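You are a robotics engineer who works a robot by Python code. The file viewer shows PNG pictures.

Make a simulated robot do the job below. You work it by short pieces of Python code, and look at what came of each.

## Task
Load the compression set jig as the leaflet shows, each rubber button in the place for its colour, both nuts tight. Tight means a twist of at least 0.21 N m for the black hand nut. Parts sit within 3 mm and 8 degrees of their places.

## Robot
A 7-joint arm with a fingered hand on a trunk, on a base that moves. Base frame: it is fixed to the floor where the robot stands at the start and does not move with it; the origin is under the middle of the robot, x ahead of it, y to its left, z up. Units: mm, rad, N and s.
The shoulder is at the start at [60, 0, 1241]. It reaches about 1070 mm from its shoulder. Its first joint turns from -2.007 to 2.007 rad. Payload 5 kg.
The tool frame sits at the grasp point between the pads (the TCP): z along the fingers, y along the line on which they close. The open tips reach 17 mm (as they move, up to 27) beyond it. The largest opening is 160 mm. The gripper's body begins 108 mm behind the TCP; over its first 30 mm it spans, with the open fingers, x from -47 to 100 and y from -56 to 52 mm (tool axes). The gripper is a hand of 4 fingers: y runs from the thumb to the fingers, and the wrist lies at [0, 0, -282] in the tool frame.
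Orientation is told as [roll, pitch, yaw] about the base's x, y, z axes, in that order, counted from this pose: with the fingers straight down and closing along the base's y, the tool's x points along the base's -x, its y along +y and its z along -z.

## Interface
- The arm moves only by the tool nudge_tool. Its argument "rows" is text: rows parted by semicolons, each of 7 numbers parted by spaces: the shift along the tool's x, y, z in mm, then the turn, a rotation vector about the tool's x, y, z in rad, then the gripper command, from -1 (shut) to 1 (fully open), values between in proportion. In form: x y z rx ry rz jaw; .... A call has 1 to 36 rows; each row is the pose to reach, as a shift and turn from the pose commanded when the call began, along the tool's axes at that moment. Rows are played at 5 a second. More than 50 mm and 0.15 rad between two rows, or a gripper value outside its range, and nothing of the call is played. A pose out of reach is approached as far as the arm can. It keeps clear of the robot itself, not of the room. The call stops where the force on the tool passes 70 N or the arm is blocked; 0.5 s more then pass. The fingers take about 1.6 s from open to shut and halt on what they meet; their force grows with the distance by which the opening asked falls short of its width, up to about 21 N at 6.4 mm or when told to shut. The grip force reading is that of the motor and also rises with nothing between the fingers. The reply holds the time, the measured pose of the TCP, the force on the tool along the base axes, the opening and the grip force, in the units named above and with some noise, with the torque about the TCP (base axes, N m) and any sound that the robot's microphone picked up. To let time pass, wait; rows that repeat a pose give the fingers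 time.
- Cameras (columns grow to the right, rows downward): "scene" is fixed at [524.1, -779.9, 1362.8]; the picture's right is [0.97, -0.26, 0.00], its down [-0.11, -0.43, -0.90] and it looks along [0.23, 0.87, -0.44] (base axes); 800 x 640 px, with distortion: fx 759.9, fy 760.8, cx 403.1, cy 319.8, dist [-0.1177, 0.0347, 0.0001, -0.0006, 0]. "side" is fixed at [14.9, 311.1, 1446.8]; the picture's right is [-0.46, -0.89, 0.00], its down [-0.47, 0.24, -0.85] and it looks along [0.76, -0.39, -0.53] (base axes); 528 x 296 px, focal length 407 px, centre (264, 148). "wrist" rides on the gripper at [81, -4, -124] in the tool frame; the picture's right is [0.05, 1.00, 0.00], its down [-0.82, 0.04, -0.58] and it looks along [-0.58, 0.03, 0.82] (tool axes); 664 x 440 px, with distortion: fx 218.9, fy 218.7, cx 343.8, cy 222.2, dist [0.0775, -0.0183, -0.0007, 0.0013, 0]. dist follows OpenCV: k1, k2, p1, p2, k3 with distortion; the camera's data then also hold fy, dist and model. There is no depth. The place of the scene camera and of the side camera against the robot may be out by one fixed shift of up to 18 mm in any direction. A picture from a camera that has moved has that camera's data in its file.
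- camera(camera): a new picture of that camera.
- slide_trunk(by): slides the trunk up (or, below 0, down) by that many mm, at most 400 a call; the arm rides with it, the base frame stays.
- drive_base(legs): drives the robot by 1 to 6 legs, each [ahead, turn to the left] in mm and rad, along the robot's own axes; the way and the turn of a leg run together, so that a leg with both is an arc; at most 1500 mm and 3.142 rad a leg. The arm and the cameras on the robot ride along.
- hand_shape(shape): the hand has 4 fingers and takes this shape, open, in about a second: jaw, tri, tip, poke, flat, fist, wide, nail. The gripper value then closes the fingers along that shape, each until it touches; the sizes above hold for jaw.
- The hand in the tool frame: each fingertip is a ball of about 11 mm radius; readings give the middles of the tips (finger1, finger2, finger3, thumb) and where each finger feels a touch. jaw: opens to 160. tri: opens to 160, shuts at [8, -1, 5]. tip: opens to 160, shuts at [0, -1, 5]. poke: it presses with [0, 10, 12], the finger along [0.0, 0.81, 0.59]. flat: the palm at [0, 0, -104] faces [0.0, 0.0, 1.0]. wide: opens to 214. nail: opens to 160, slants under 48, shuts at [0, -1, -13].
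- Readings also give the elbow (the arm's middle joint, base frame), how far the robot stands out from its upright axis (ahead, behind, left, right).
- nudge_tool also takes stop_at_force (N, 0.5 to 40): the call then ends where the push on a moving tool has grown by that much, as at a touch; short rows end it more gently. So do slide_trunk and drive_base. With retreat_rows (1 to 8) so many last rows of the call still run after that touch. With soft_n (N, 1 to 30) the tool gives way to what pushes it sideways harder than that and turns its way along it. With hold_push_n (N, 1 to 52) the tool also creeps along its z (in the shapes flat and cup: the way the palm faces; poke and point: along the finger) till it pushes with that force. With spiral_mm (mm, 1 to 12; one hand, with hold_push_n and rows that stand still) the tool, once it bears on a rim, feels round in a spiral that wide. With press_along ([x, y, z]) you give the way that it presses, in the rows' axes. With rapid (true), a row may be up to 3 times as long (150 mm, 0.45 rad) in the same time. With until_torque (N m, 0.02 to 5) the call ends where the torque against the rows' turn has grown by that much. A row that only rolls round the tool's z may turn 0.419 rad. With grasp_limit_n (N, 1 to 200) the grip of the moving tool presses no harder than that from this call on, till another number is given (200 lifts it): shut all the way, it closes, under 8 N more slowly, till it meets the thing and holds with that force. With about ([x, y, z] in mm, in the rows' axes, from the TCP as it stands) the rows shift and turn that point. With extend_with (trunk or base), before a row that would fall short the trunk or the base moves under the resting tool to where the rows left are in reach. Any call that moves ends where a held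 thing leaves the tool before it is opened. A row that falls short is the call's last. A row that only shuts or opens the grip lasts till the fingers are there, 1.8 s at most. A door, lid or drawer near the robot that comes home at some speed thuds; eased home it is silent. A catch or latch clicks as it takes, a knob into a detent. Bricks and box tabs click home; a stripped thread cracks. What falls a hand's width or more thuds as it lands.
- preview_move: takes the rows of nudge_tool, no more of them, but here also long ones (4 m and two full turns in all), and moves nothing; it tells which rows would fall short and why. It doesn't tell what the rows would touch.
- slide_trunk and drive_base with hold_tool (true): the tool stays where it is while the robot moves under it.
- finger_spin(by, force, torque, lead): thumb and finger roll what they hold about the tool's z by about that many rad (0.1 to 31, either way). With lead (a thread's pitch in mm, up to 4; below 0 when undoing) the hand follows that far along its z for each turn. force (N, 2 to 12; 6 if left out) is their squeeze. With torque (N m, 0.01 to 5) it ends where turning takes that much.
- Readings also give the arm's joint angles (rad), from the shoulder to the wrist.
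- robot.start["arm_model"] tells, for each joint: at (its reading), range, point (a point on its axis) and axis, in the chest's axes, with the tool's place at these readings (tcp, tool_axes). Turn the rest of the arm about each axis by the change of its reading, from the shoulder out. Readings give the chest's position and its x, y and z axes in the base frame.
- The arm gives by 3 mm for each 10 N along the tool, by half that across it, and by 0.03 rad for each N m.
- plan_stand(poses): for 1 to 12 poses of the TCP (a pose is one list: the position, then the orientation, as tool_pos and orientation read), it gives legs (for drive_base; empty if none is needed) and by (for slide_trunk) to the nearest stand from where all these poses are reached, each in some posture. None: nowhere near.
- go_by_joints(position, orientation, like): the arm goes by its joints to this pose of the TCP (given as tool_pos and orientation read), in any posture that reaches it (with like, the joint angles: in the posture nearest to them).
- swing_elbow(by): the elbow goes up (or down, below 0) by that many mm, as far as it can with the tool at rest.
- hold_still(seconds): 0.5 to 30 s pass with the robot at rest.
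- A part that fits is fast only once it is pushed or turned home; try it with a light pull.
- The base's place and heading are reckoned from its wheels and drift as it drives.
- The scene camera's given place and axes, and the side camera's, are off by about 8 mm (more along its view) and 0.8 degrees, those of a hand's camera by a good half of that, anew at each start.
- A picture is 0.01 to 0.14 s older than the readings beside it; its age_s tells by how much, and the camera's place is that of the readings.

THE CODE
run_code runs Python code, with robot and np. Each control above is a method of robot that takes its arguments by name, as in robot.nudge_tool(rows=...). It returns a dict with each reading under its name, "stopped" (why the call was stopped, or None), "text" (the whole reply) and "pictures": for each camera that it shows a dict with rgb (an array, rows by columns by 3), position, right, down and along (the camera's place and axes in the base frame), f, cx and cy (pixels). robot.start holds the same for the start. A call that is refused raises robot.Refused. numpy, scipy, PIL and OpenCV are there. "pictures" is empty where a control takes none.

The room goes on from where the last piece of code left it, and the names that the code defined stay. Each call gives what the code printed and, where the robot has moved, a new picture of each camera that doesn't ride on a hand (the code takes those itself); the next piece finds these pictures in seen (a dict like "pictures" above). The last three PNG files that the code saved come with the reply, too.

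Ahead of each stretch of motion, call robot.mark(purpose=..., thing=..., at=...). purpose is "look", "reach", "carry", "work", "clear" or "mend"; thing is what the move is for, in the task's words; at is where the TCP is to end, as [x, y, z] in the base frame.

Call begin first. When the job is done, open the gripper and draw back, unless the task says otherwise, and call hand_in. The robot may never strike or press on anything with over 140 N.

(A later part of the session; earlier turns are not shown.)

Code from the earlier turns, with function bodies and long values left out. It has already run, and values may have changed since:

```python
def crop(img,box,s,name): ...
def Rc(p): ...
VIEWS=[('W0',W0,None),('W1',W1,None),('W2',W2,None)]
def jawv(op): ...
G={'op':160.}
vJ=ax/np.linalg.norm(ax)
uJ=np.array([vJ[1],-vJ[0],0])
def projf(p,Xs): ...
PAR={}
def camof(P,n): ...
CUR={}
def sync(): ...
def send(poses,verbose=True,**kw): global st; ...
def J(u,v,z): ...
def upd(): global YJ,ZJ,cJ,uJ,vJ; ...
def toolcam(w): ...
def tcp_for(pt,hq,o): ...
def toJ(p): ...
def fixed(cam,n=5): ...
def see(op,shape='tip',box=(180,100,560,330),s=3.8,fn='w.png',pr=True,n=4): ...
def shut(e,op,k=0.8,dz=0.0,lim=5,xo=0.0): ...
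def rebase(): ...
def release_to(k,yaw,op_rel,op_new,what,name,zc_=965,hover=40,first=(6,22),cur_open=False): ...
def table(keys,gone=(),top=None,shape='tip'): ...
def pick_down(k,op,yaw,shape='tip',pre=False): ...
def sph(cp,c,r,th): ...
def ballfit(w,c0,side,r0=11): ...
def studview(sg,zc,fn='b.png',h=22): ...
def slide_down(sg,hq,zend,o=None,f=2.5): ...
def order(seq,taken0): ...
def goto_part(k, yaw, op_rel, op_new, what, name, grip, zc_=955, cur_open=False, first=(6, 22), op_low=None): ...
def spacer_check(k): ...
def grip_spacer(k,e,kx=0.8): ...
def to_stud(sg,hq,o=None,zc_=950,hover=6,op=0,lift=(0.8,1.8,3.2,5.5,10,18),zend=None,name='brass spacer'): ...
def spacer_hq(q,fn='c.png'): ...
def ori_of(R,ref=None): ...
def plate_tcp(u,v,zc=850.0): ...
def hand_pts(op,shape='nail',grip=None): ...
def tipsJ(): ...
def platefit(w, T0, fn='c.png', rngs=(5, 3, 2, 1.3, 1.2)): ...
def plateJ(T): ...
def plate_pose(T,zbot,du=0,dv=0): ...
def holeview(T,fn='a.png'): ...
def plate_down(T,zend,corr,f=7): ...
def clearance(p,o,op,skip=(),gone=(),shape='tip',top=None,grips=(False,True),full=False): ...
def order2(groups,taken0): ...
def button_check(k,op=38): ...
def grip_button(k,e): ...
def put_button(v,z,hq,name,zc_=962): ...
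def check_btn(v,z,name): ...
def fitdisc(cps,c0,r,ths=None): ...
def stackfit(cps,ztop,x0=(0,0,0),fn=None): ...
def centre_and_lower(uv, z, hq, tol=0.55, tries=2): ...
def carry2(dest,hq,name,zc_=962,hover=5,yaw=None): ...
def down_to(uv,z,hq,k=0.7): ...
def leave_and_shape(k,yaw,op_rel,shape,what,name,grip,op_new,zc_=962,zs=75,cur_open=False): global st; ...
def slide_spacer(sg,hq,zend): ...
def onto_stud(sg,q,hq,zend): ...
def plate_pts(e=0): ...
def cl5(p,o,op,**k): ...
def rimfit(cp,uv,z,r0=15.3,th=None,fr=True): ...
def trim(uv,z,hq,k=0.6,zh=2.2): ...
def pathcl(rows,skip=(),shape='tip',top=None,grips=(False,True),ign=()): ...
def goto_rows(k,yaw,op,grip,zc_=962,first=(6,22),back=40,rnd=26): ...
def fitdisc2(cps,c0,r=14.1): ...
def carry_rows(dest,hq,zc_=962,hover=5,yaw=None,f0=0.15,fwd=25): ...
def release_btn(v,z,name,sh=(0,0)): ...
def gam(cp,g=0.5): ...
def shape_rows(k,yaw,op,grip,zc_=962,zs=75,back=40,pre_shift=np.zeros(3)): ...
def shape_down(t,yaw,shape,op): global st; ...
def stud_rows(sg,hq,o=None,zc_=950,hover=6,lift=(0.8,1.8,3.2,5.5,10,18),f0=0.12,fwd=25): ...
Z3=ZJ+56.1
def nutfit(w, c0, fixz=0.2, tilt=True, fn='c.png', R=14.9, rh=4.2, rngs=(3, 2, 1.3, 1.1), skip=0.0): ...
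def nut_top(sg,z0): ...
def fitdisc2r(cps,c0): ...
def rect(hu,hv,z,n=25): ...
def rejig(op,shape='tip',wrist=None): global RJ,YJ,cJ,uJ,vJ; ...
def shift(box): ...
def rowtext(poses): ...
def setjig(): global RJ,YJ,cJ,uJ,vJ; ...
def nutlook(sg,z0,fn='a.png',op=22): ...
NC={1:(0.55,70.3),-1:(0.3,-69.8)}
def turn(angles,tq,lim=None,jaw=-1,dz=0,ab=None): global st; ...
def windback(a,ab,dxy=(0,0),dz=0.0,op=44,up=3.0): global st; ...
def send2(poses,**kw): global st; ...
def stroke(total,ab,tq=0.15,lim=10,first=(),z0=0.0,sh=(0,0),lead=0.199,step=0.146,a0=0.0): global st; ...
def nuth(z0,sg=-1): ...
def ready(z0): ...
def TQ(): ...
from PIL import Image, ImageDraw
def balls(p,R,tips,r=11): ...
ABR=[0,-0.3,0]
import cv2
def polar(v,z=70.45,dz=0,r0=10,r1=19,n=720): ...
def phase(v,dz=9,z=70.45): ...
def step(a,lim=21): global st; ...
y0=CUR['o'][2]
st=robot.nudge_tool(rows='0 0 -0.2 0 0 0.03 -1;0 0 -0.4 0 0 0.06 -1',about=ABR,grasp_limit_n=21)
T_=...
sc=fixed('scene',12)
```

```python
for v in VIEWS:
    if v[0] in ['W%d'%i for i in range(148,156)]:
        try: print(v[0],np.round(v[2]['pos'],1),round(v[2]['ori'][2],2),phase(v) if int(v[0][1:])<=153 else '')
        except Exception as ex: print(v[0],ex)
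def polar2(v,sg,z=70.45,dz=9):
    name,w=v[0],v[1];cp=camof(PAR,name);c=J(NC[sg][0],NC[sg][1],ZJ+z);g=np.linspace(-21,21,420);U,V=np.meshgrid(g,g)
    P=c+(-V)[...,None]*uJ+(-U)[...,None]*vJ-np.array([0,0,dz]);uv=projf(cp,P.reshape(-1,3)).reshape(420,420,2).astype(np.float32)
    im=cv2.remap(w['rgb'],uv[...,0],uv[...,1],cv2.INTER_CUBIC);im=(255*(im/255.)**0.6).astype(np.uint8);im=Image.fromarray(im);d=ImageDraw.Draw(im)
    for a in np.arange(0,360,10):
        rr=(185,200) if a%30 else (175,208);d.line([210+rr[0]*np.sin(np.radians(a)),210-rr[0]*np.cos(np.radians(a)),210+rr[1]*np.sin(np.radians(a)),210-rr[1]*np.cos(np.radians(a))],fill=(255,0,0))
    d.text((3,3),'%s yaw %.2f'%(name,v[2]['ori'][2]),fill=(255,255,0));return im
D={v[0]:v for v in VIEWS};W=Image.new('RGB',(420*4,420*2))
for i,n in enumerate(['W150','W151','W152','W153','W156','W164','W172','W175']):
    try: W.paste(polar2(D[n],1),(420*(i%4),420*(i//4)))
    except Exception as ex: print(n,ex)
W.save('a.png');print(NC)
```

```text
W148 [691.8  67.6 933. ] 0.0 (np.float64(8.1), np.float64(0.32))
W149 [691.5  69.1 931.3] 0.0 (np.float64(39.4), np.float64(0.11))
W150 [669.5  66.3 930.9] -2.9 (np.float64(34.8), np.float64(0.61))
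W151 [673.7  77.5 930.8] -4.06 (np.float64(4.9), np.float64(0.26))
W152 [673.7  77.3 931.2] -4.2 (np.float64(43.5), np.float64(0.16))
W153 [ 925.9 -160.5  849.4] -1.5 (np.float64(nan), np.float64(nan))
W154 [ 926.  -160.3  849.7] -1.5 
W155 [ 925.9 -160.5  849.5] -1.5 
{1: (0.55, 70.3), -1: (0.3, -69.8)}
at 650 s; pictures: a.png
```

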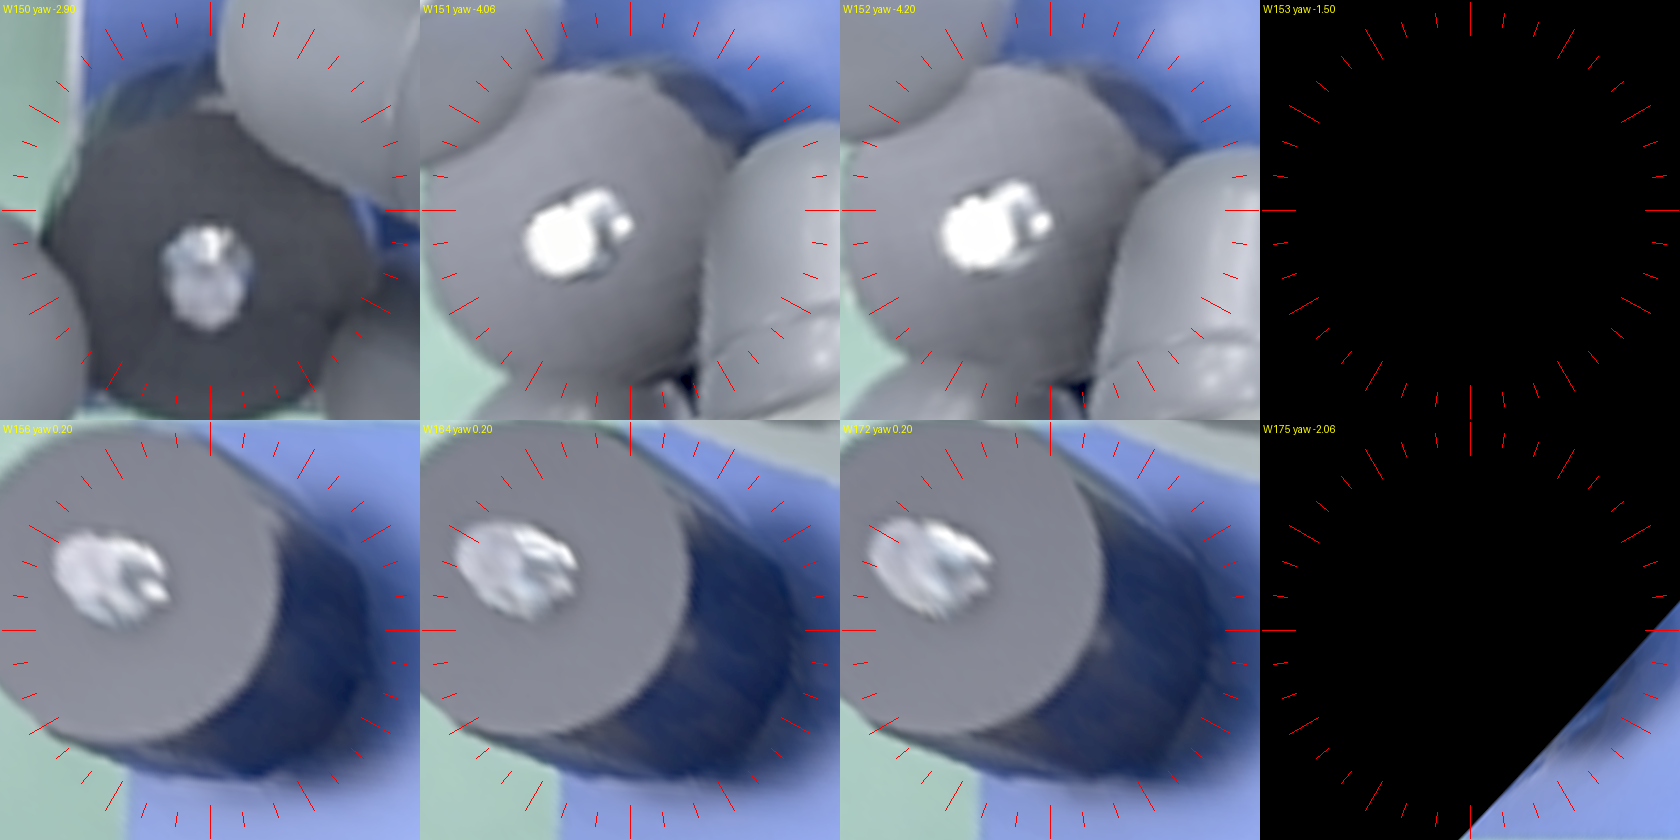

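```python
yL=-1.32;pL=tcp_for(J(0.3,70.1,Z3+14.35),np.array([0,-0.7,6.0]),yL);p0=CUR['p'].copy();o0=CUR['o'].copy()
robot.mark(purpose='reach',thing='left black hand nut',at=[float(v) for v in pL.round(1)])
oL=np.array([0,0,yL]);poses=[(p0,o0,54)]
for f,dz in ((0.03,4),(0.14,9),(0.35,12),(0.6,12),(0.8,10),(0.93,6),(0.99,2),(1,0)):
    poses.append((p0+(pL-p0)*f+[0,0,dz],o0+(oL-o0)*min(1,f*1.2),54 if f<0.9 else 46))
pv=robot.preview_move(rows=rowtext(poses));print(pv['text'][:300])
send(poses)
x2=nutlook(1,70.45,fn='b.png',op=46);print(x2,CUR['o'],'left nut angle',phase(VIEWS[-1]))
W=polar(VIEWS[-1],dz=9);W.resize((840,840),Image.BICUBIC).save('a.png')
sc=fixed('scene',12);crop(sc['rgb'],(310,295,450,405),8,'c.png')
```

```text
every row is in reach
fingertips at the last pose, as now bent (base frame): [[769.0, 120.0, 927.0], [705.0, 74.0, 926.0], [795.0, 65.0, 933.0], [665.0, 64.0, 927.0]]
t 653.3 pos [684.7, 69.2, 930.5] ori [0.006, -0.003, -1.332] F [-0.6, -0.6, -0.1] T [0.0, 0.01, 0.03] open 45.0 ff 0.1 stop None
   tips [[29.7, 124.1, -13.9], [0.0, 33.2, 6.1], [-29.7, 124.0, -15.0], [0.2, -34.8, 3.9]]
   > joints allow a turn about the tool's z of: [5.236, -3.491]
   cam pose [682.5  69.  927.8] [ 0.005 -0.002 -1.331] err [ 3.1  1.3 -3.8]
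yaw -1.33 nut in tool [-0.29 -4.66  4.23] in jig [-0.12 69.89 70.46] TCP over plate 18.62
[-0.289 -4.655  4.233  0.     0.    15.175  3.597] [ 0.005 -0.004 -1.331] left nut angle (np.float64(22.0), np.float64(0.58))
at 653 s; pictures: scene, side, b.png, a.png, c.png
```

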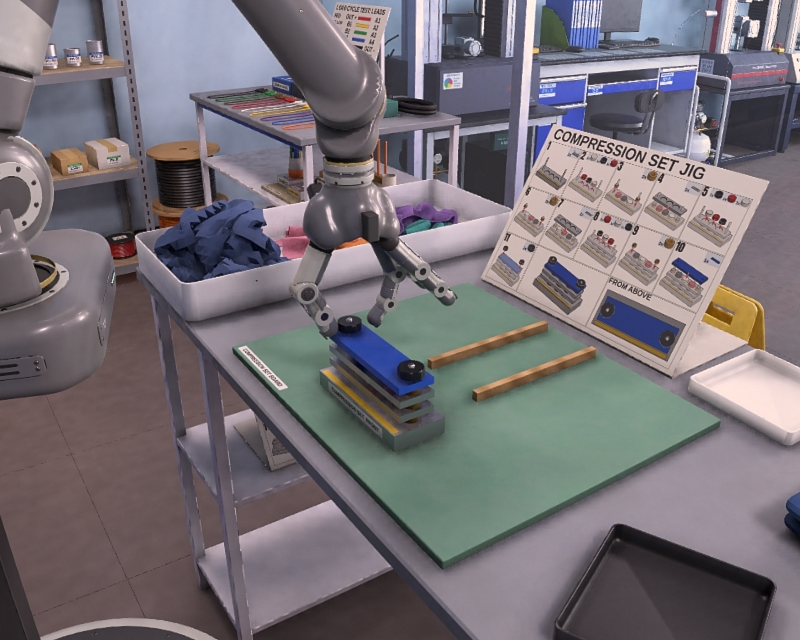

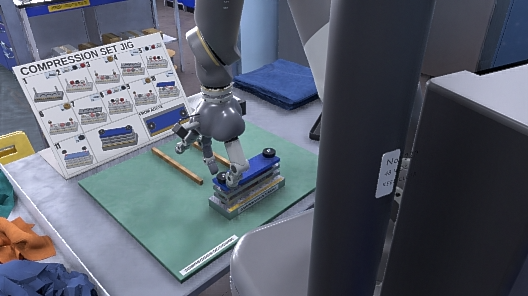

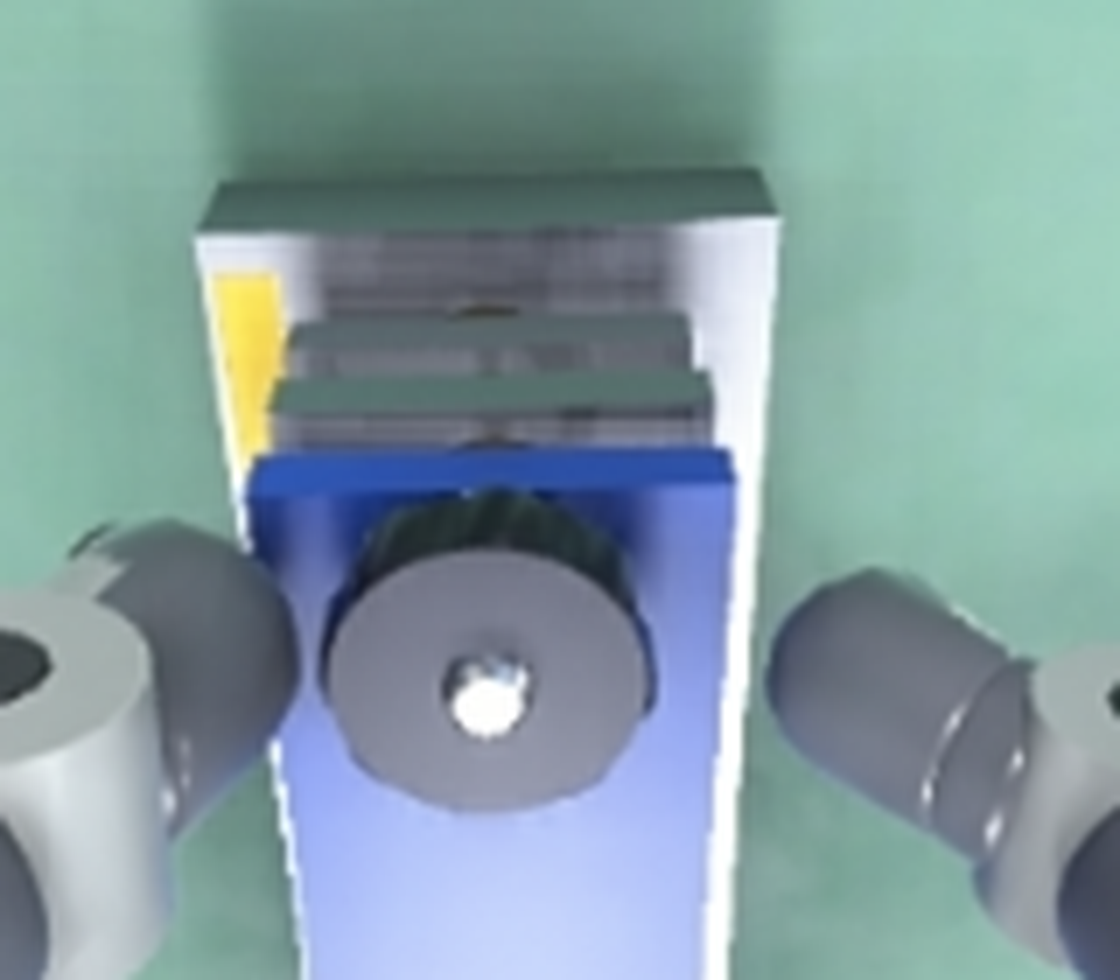

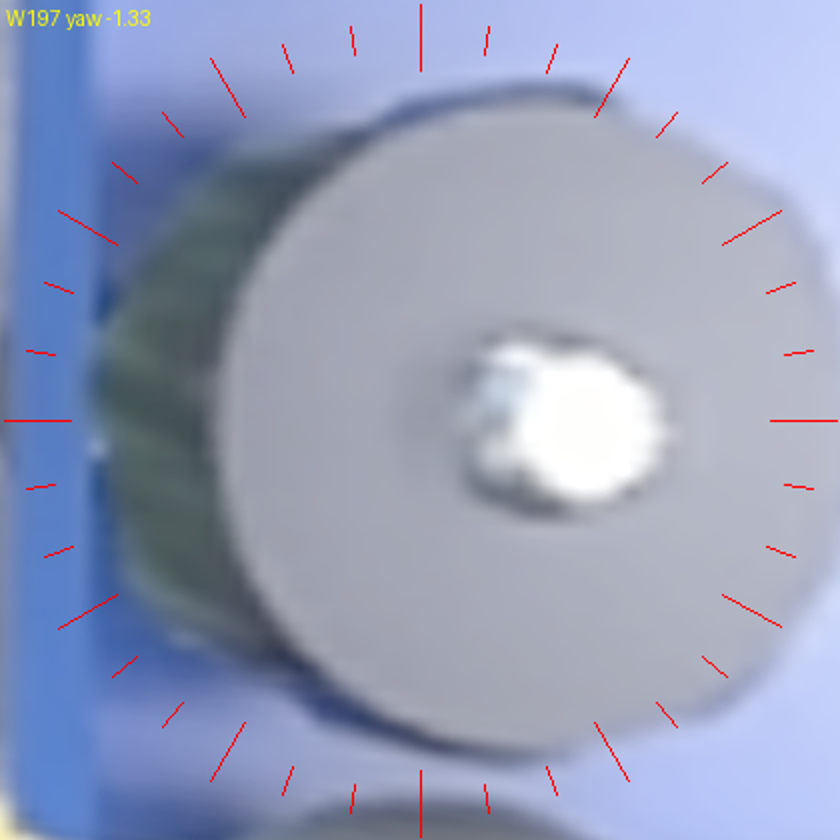

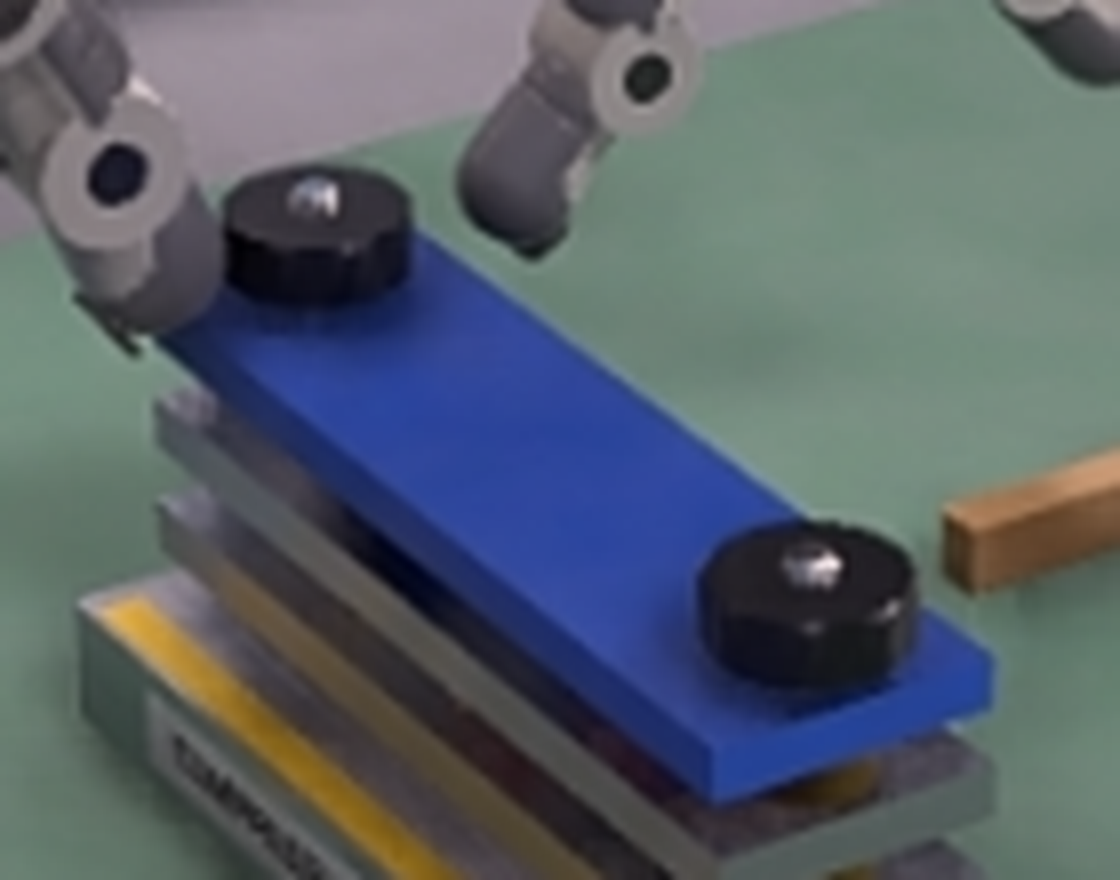

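```python
robot.mark(purpose='work',thing='left black hand nut',at=[float(v) for v in (CUR['p']+CUR['R']@np.array([-0.3,-4.2,0])).round(1)])
y0=CUR['o'][2]
rows=['-0.15 -2.4 0 0 0 -0.05 %.4f'%jawv(44),'-0.3 -4.2 0 0 0 -0.085 %.4f'%jawv(39),'-0.3 -4.2 0 0 0 -0.085 -1','-0.3 -4.2 0 0 0 -0.085 -1','-0.3 -4.2 0 0 0 -0.085 -1']
st=robot.nudge_tool(rows=';'.join(rows),grasp_limit_n=21);CUR['yt']=y0+0.085;G['op']=0;sync();ABR=[0,0,0]
print(st['text']);print('Tz',TQ())
x2=nutlook(1,70.45,fn='b.png',op=29);print(x2,phase(VIEWS[-1]))
sc=fixed('scene',12);crop(sc['rgb'],(310,295,400,365),12,'c.png')
```

```text
time_s: 655.8
tool_pos: [681.2, 68.4, 929.9]
orientation: [0.007, -0.002, -1.244]
ft_force: [1.8, 1.0, 0.4]
mean force: [2.08, 1.07, -0.13]
torque: [0.05, -0.06, 0.08]
opening: 26.1
finger_force: 20.9
shape: tip
fingertips: [[30.2, 106.5, -1.1], [-0.1, 20.3, 5.5], [-30.4, 101.6, 2.6], [0.7, -23.1, 3.4]]
touch: [-, [-0.6, 14.9, 4.6], -, [2.2, -16.4, 3.6]]
joint angles: [-0.754, 0.316, -0.642, 2.285, 0.143, 0.717, -0.642]
elbow: [418.1, 88.2, 1511.5]
joints allow a turn about the tool's z of: [5.236, -3.316]
trunk travel left (down, up): [-760.0, 230.0]
robot x, y, heading: [231.7, -0.0, 0.0]
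stands out: [570.0, 302.0, 345.0, 345.0]
chest position: [235.3, 2.1, 1151.0]
chest axes: [[1.0, 0.0027, -0.0003], [-0.0027, 1.0, -0.0002], [0.0003, 0.0002, 1.0]]
Tz 0.08
yaw -1.24 nut in tool [ 0.45 -0.48  4.29] in jig [ 0.53 69.75 70.47] TCP over plate 18.67
[ 0.453 -0.478  4.295  0.    -0.    15.162  4.223] (np.float64(22.9), np.float64(0.66))
at 656 s; pictures: scene, side, b.png, c.png
```

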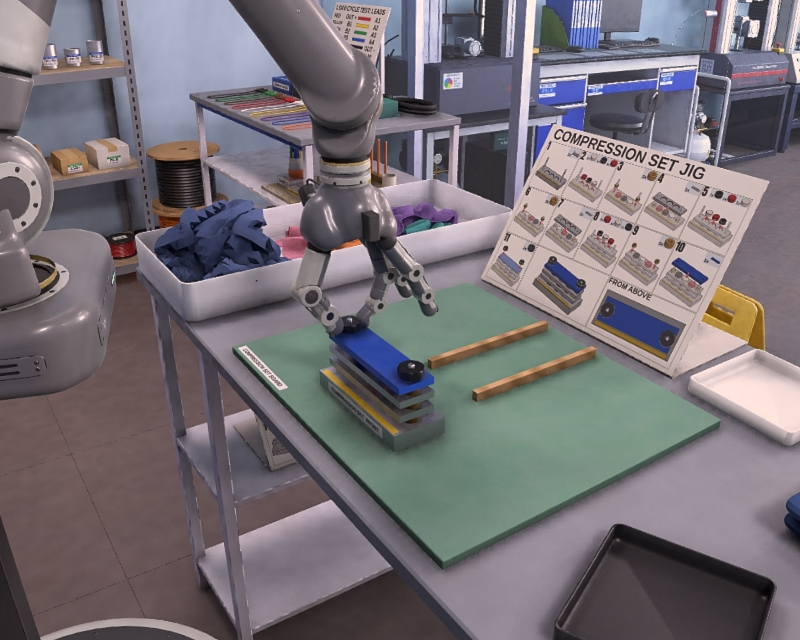

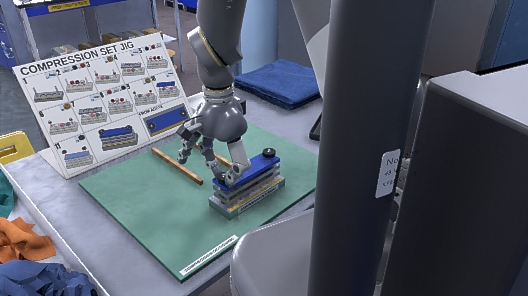

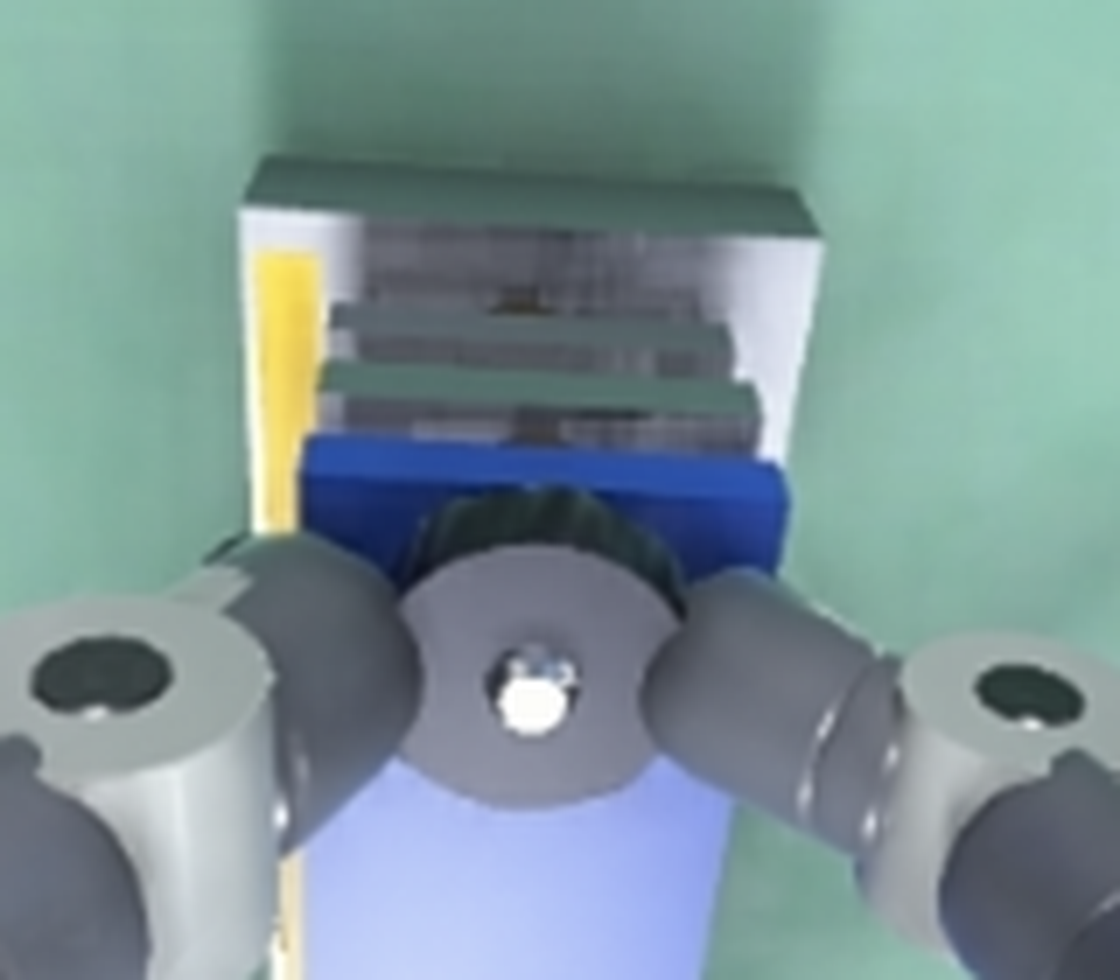

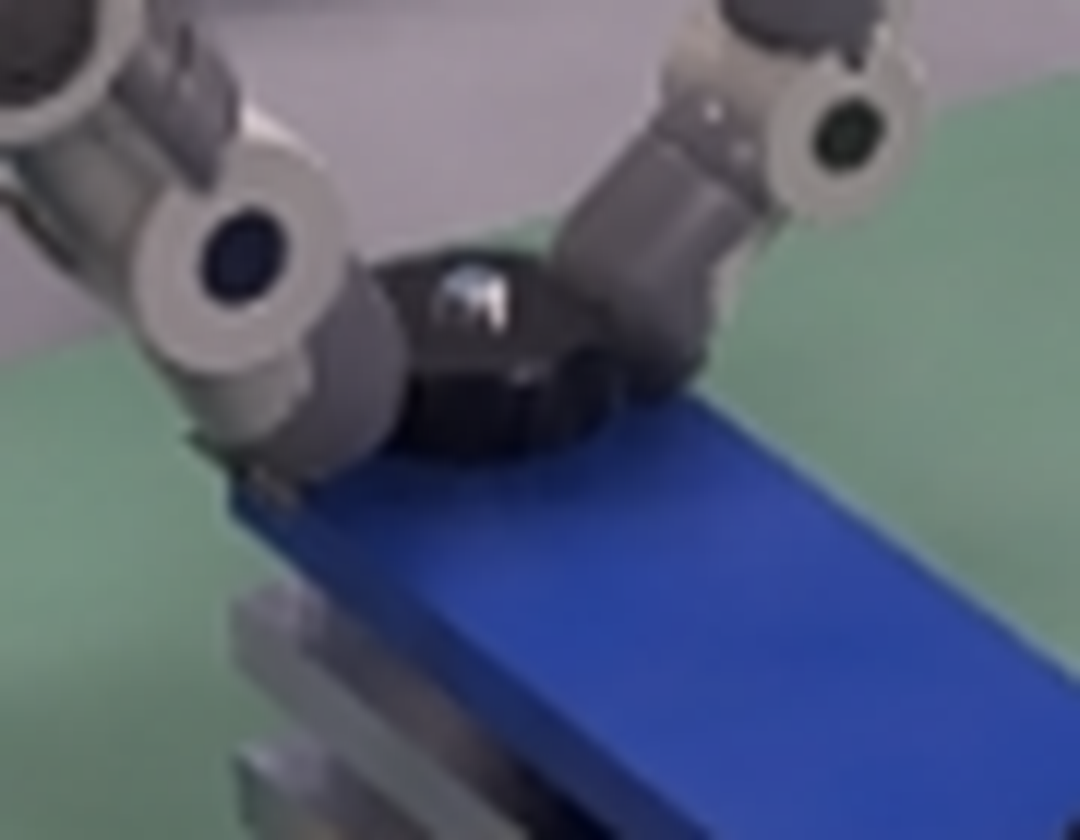

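```python
y0=CUR['o'][2]
st=robot.nudge_tool(rows='0 0.2 -0.5 0 0 0.025 -1;0 0.3 -0.9 0 0 0.05 -1',about=ABR,grasp_limit_n=21);CUR['yt']=y0-0.05;sync();T_=TQ();print(T_,st['ft_force'],st['touch'])
for i in range(4):
    if T_>=0.33: break
    T0=T_;T_=step(0.025)
    if T_<T0-0.06: break
print(st['touch'])
sc=fixed('scene',12);crop(sc['rgb'],(310,295,400,365),12,'c.png')
```

```text
0.15 [2.6, 0.5, -0.1] [None, [-1.1, 15.0, 5.2], None, [1.8, -16.7, 3.0]]
t 657.7 yaw -1.319 Tz 0.150 F [1.9, -1.0, -2.3] grip 25.6 21.4 tips [-0.1, 20.3, 5.5] [0.7, -23.1, 3.4] nut angle (np.float64(23.0), np.float64(0.69)) None []
t 658.0 yaw -1.339 Tz 0.150 F [1.3, 0.5, -4.5] grip 25.6 20.9 tips [-0.1, 20.3, 5.5] [0.7, -23.1, 3.4] nut angle (np.float64(23.5), np.float64(0.58)) None []
t 658.5 yaw -1.368 Tz 0.230 F [1.4, -0.8, -3.7] grip 25.6 21.0 tips [-0.1, 20.3, 5.5] [0.7, -23.1, 3.4] nut angle (np.float64(23.4), np.float64(0.64)) None []
t 659.0 yaw -1.393 Tz 0.220 F [2.5, -0.9, -3.5] grip 25.6 20.9 tips [-0.1, 20.3, 5.5] [0.7, -23.1, 3.4] nut angle (np.float64(23.3), np.float64(0.68)) None []
[None, [-1.5, 14.4, 4.9], None, [1.5, -15.8, 2.5]]
at 659 s; pictures: scene, side, b.png, c.png
```

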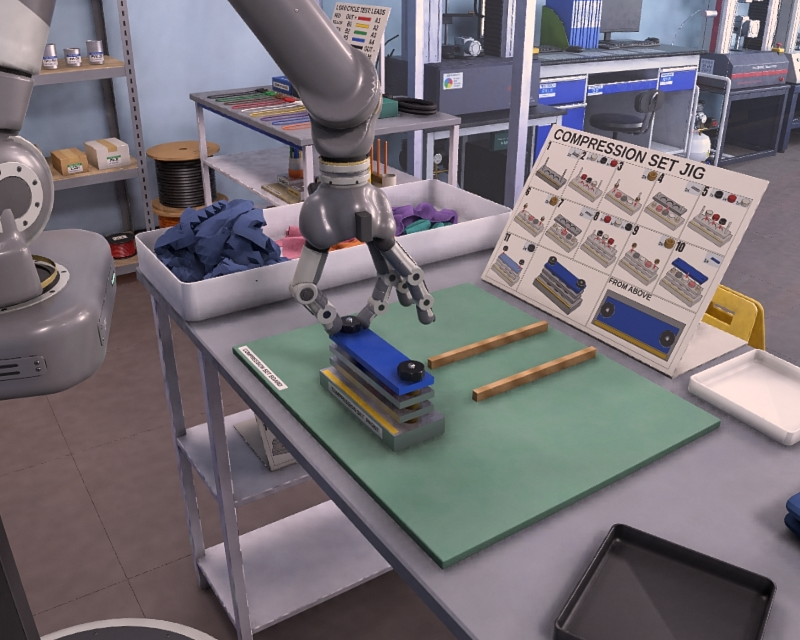

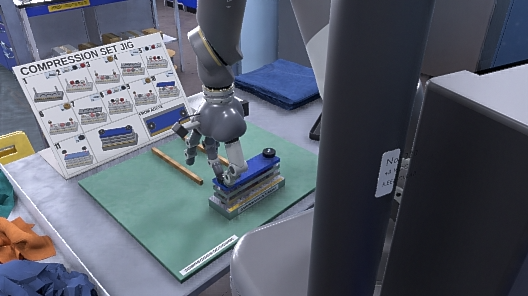

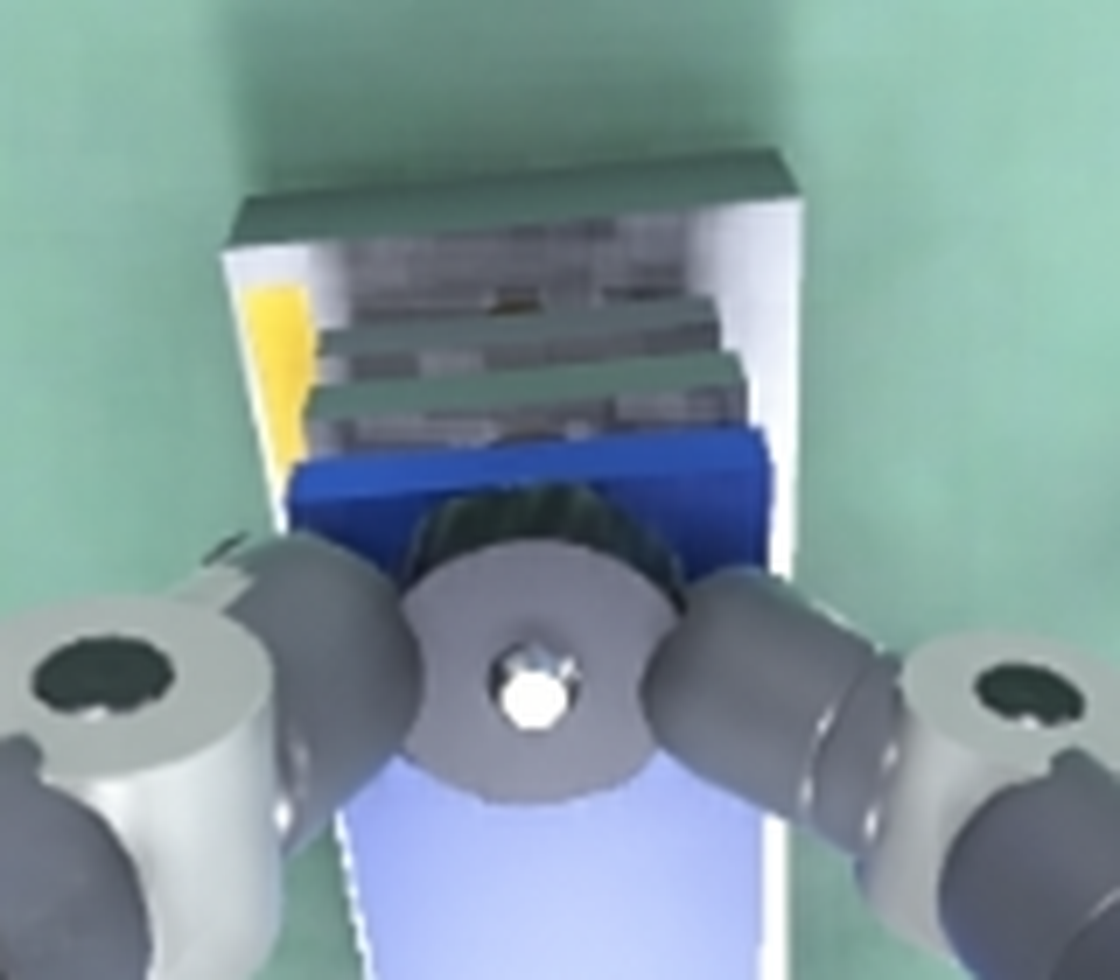

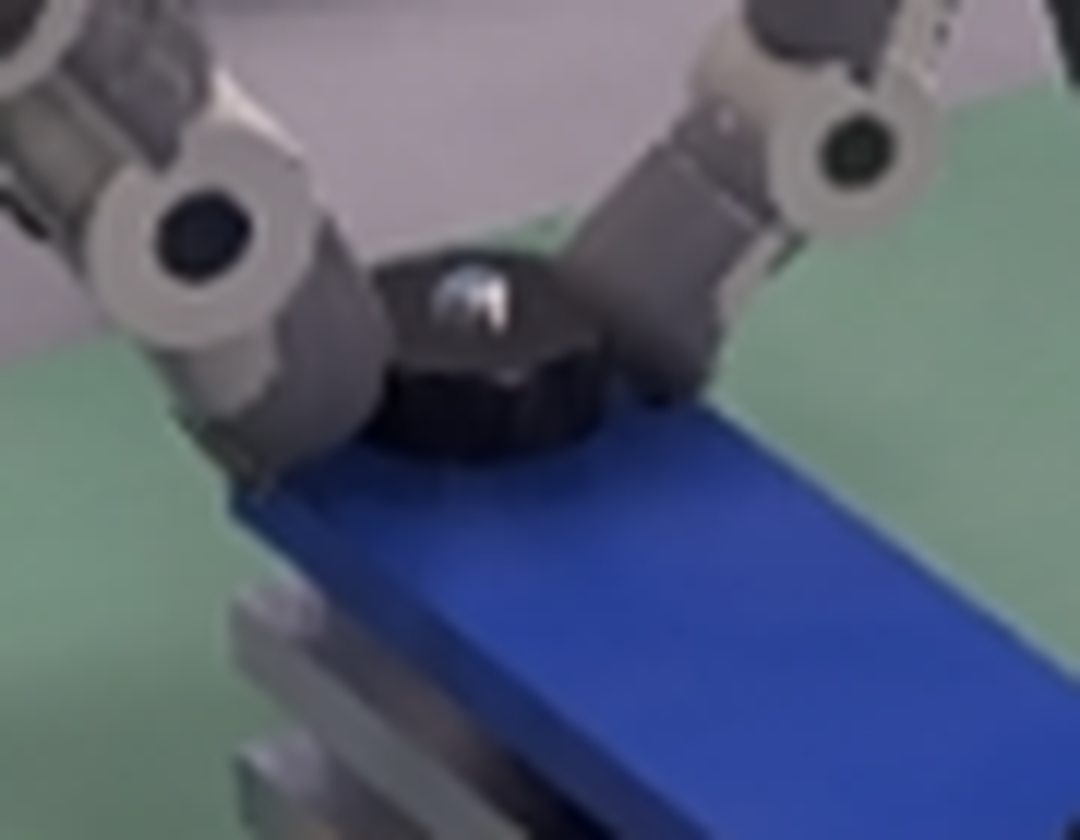

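```python
HL=[]
def hl(box=(347,323,359,330)):
    sc=fixed('scene',10);g=sc['rgb'].astype(float).mean(2)[box[1]:box[3],box[0]:box[2]];HL.append(sc['rgb'][310:345,330:372].copy())
    sub=g[2:6];w=np.clip(sub-np.median(g[1:3])-2,0,None)**2;X=np.arange(box[0],box[2])[None,:]+0*sub
    return round(float((w*X).sum()/max(w.sum(),1e-9)),2)
print('hl',hl())
y0=CUR['o'][2]
st=robot.nudge_tool(rows='0 0 0.6 0 0 0.03 -1',about=ABR,grasp_limit_n=21);CUR['yt']=y0-0.03;sync();T_=TQ();print(T_,st['ft_force'],st['touch'],'hl',hl())
for i in range(5):
    if T_>=0.33: break
    T0=T_;T_=step(0.03);print('    hl',hl(),st['touch'])
    if T_<T0-0.08: break
W=Image.new('RGB',(42*12*3,35*12*3))
for i,h in enumerate(HL): W.paste(Image.fromarray((255*(h/255.)**0.6).astype(np.uint8)).resize((42*12,35*12),Image.BICUBIC),(42*12*(i%3),35*12*(i//3)))
W.save('c.png')
```

```text
hl 352.01
0.2 [2.9, -1.2, -5.0] [None, [-1.2, 15.0, 4.7], None, [1.8, -16.2, 2.7]] hl 351.76
t 659.9 yaw -1.453 Tz 0.190 F [2.9, -1.3, -4.9] grip 25.7 20.6 tips [-0.1, 20.3, 5.5] [0.7, -23.1, 3.4] nut angle (np.float64(23.8), np.float64(0.56)) None []
    hl 351.28 [None, [-0.3, 14.6, 5.1], None, [1.8, -16.0, 3.2]]
t 660.3 yaw -1.483 Tz 0.200 F [3.5, -0.6, -4.0] grip 25.8 21.8 tips [-0.1, 20.3, 5.5] [0.7, -23.1, 3.4] nut angle (np.float64(24.0), np.float64(0.49)) None []
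    hl 351.12 [None, [-0.8, 15.2, 4.8], None, [1.8, -16.3, 2.9]]
t 660.7 yaw -1.512 Tz 0.170 F [3.5, 0.2, -4.8] grip 25.8 21.5 tips [-0.1, 20.3, 5.5] [0.7, -23.1, 3.4] nut angle (np.float64(24.1), np.float64(0.41)) None []
    hl 351.07 [None, [-0.8, 14.7, 4.9], None, [1.6, -16.6, 3.5]]
t 661.1 yaw -1.546 Tz 0.240 F [3.2, -1.0, -3.9] grip 25.8 20.9 tips [-0.1, 20.3, 5.5] [0.7, -23.1, 3.4] nut angle (np.float64(26.0), np.float64(0.44)) None []
    hl 350.76 [None, [-1.1, 14.8, 5.8], None, [1.4, -15.5, 3.0]]
t 661.5 yaw -1.573 Tz 0.210 F [3.5, -1.1, -3.6] grip 25.8 20.5 tips [-0.1, 20.3, 5.5] [0.7, -23.1, 3.4] nut angle (np.float64(25.8), np.float64(0.45)) None []
    hl 350.66 [None, [-0.8, 14.8, 5.2], None, [2.3, -16.0, 2.8]]
at 661 s; pictures: scene, side, b.png, c.png
```

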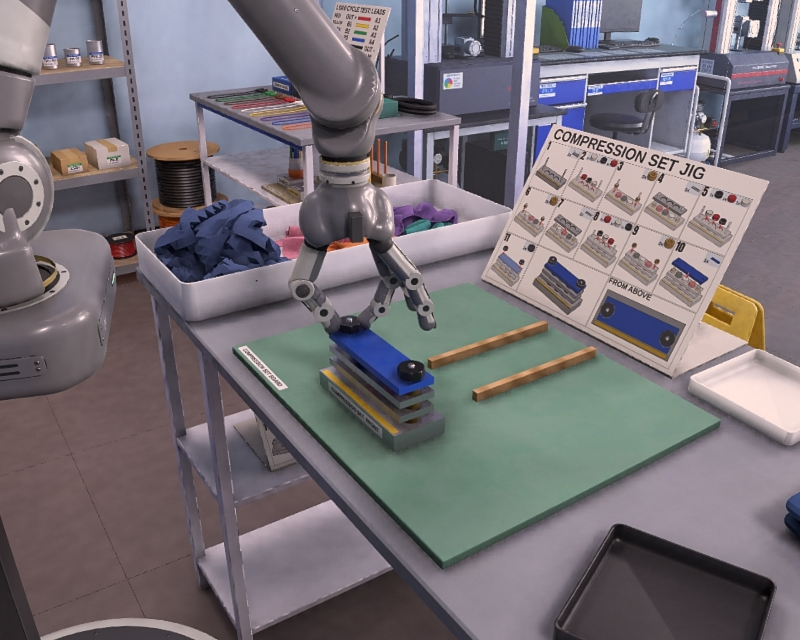

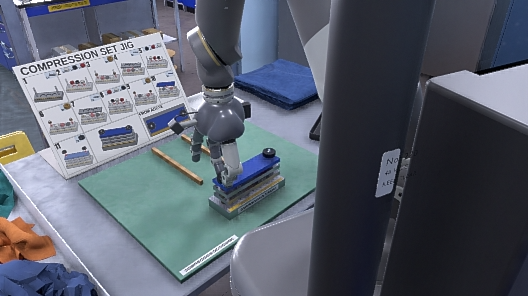

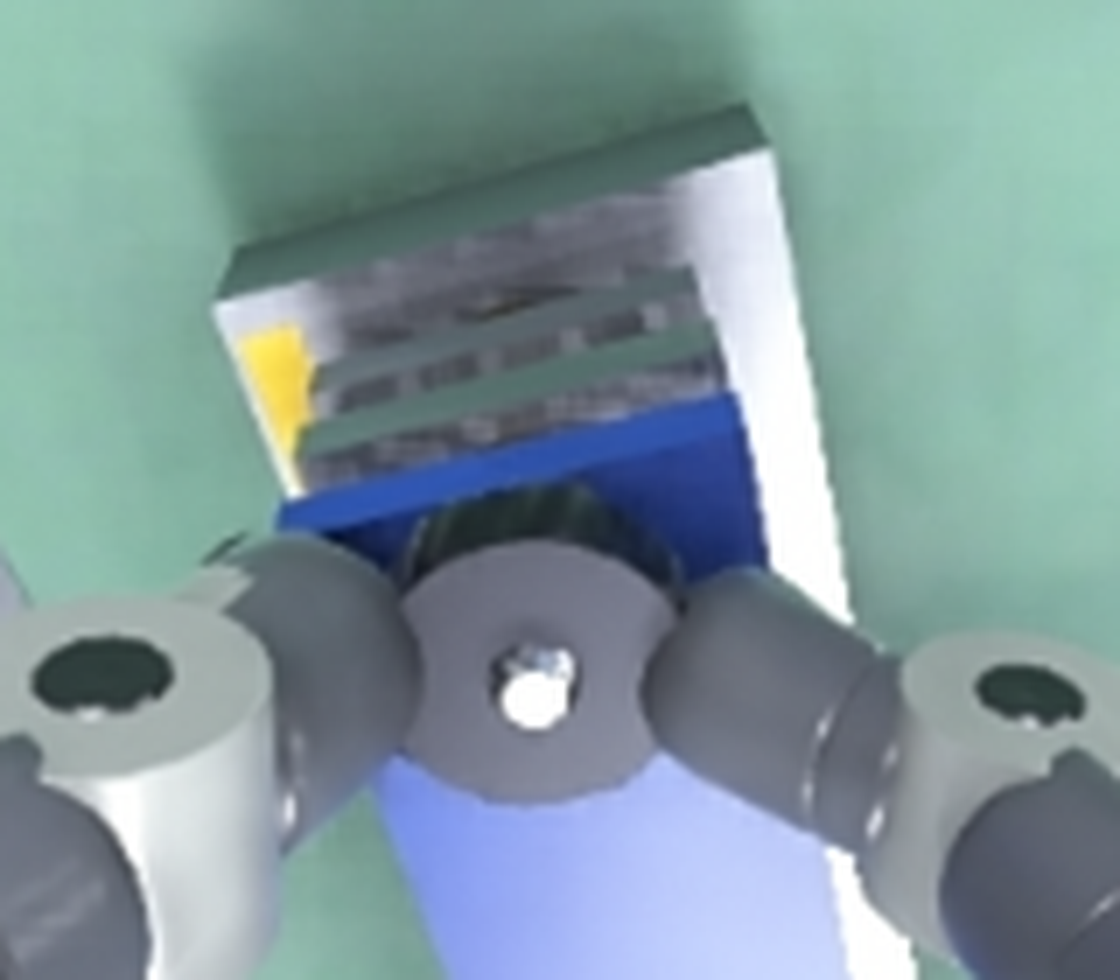

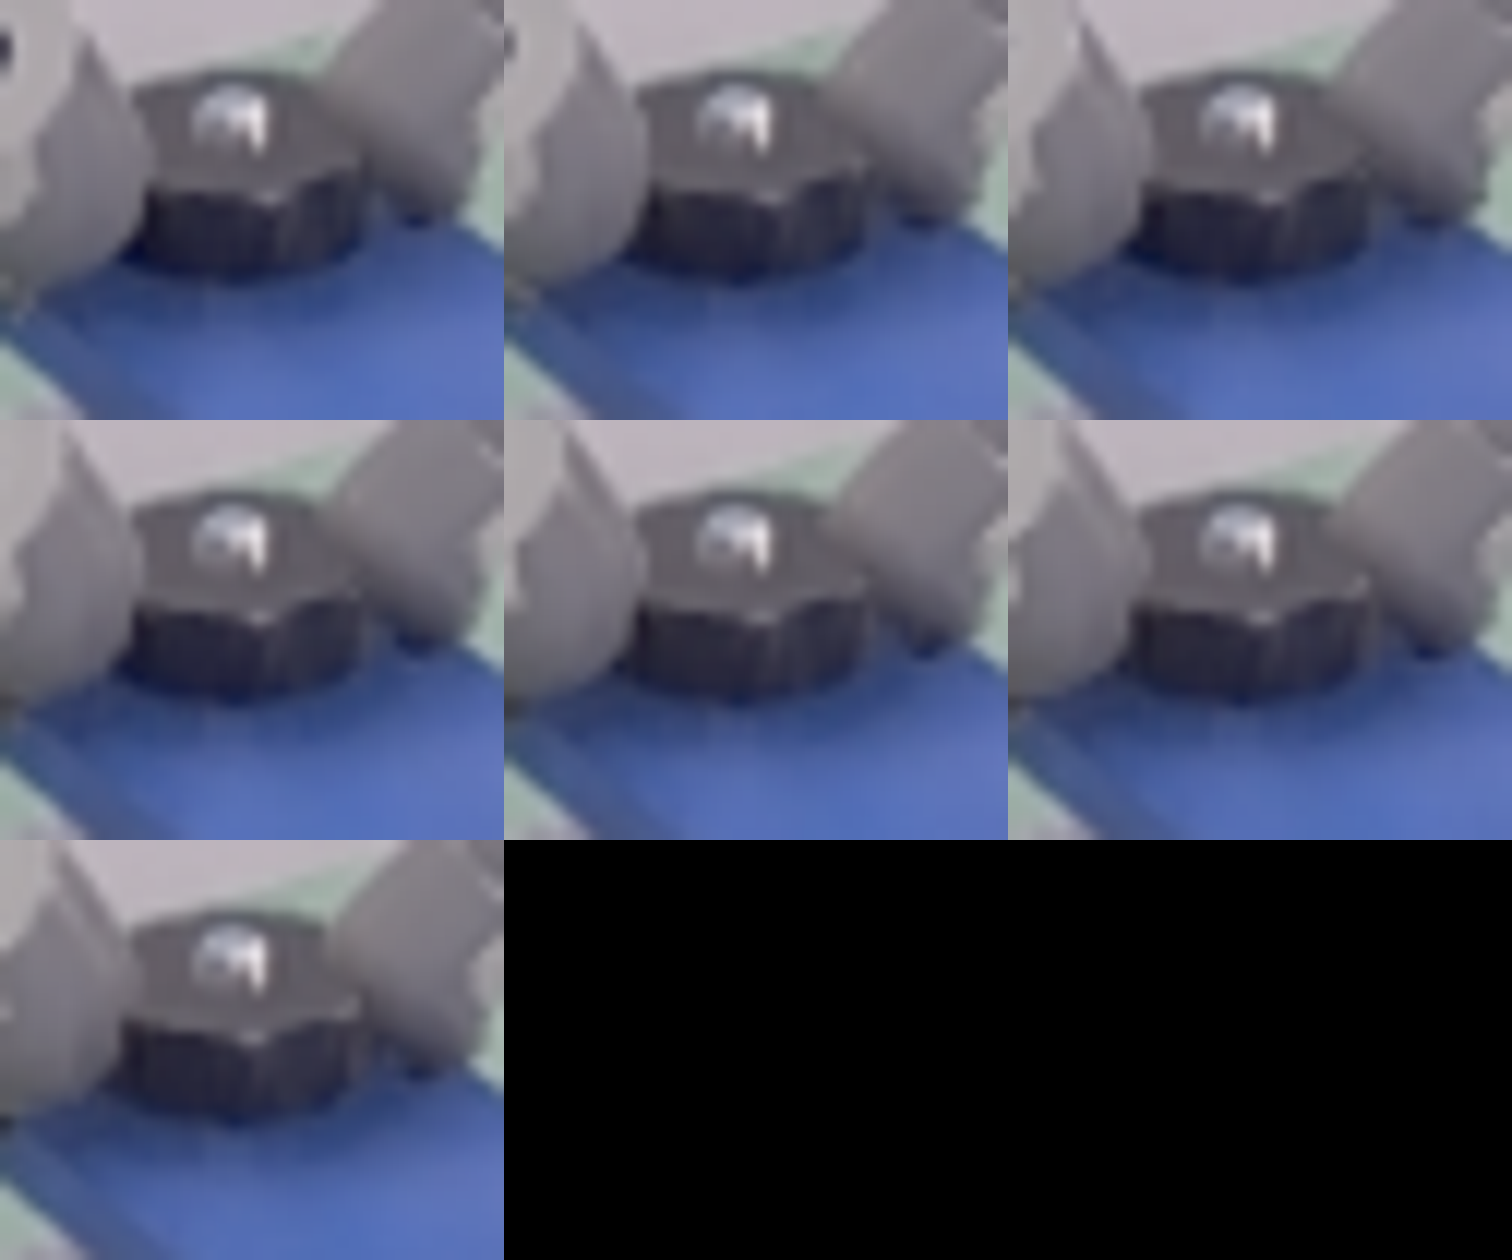

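```python
x2=nutlook(1,70.45,fn=None,op=29);print(x2)
y0=CUR['o'][2]
st=robot.nudge_tool(rows='0 0.3 -0.3 0 0 -0.01 -1;0 0.4 -0.5 0 0 -0.015 -1;0 0.4 -0.5 0 0 -0.015 -1',about=ABR,grasp_limit_n=7);CUR['yt']=y0;sync();print(st['text'])
x2=nutlook(1,70.45,fn='b.png',op=29);print(x2,'hl',hl())
sc=fixed('scene',12);crop((255*(sc['rgb']/255.)**0.7).astype(np.uint8),(310,295,400,365),12,'c.png')
```

```text
yaw -1.57 nut in tool [ 0.08 -0.19  5.46] in jig [ 0.21 69.46 70.47] TCP over plate 19.83
[ 0.076 -0.189  5.457  0.     0.    15.19   3.957]
time_s: 662.5
tool_pos: [681.6, 67.4, 931.0]
orientation: [0.008, -0.002, -1.558]
ft_force: [1.9, -0.3, -2.5]
torque: [0.01, 0.01, 0.1]
opening: 25.4
finger_force: 7.7
shape: tip
fingertips: [[30.2, 94.6, 4.1], [-0.1, 20.3, 5.5], [-30.3, 93.9, 3.9], [-0.2, -25.5, 2.7]]
touch: [-, [-0.7, 15.1, 5.2], -, [2.3, -17.3, 3.9]]
joint angles: [-0.817, 0.33, -0.71, 2.281, 0.171, 0.733, -0.36]
elbow: [416.8, 96.3, 1508.2]
joints allow a turn about the tool's z of: [4.887, -2.967]
trunk travel left (down, up): [-760.0, 230.0]
robot x, y, heading: [231.6, -0.0, 0.0]
stands out: [556.0, 302.0, 345.0, 345.0]
chest position: [232.8, 1.3, 1152.0]
chest axes: [[1.0, 0.0027, -0.0004], [-0.0027, 1.0, -0.0001], [0.0004, 0.0001, 1.0]]
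yaw -1.56 nut in tool [ 0.07 -0.9   6.24] in jig [-0.04 69.59 70.47] TCP over plate 20.62
[ 0.067 -0.902  6.245  0.    -0.    15.169  3.364] hl 350.65
at 662 s; pictures: scene, side, b.png, c.png
```

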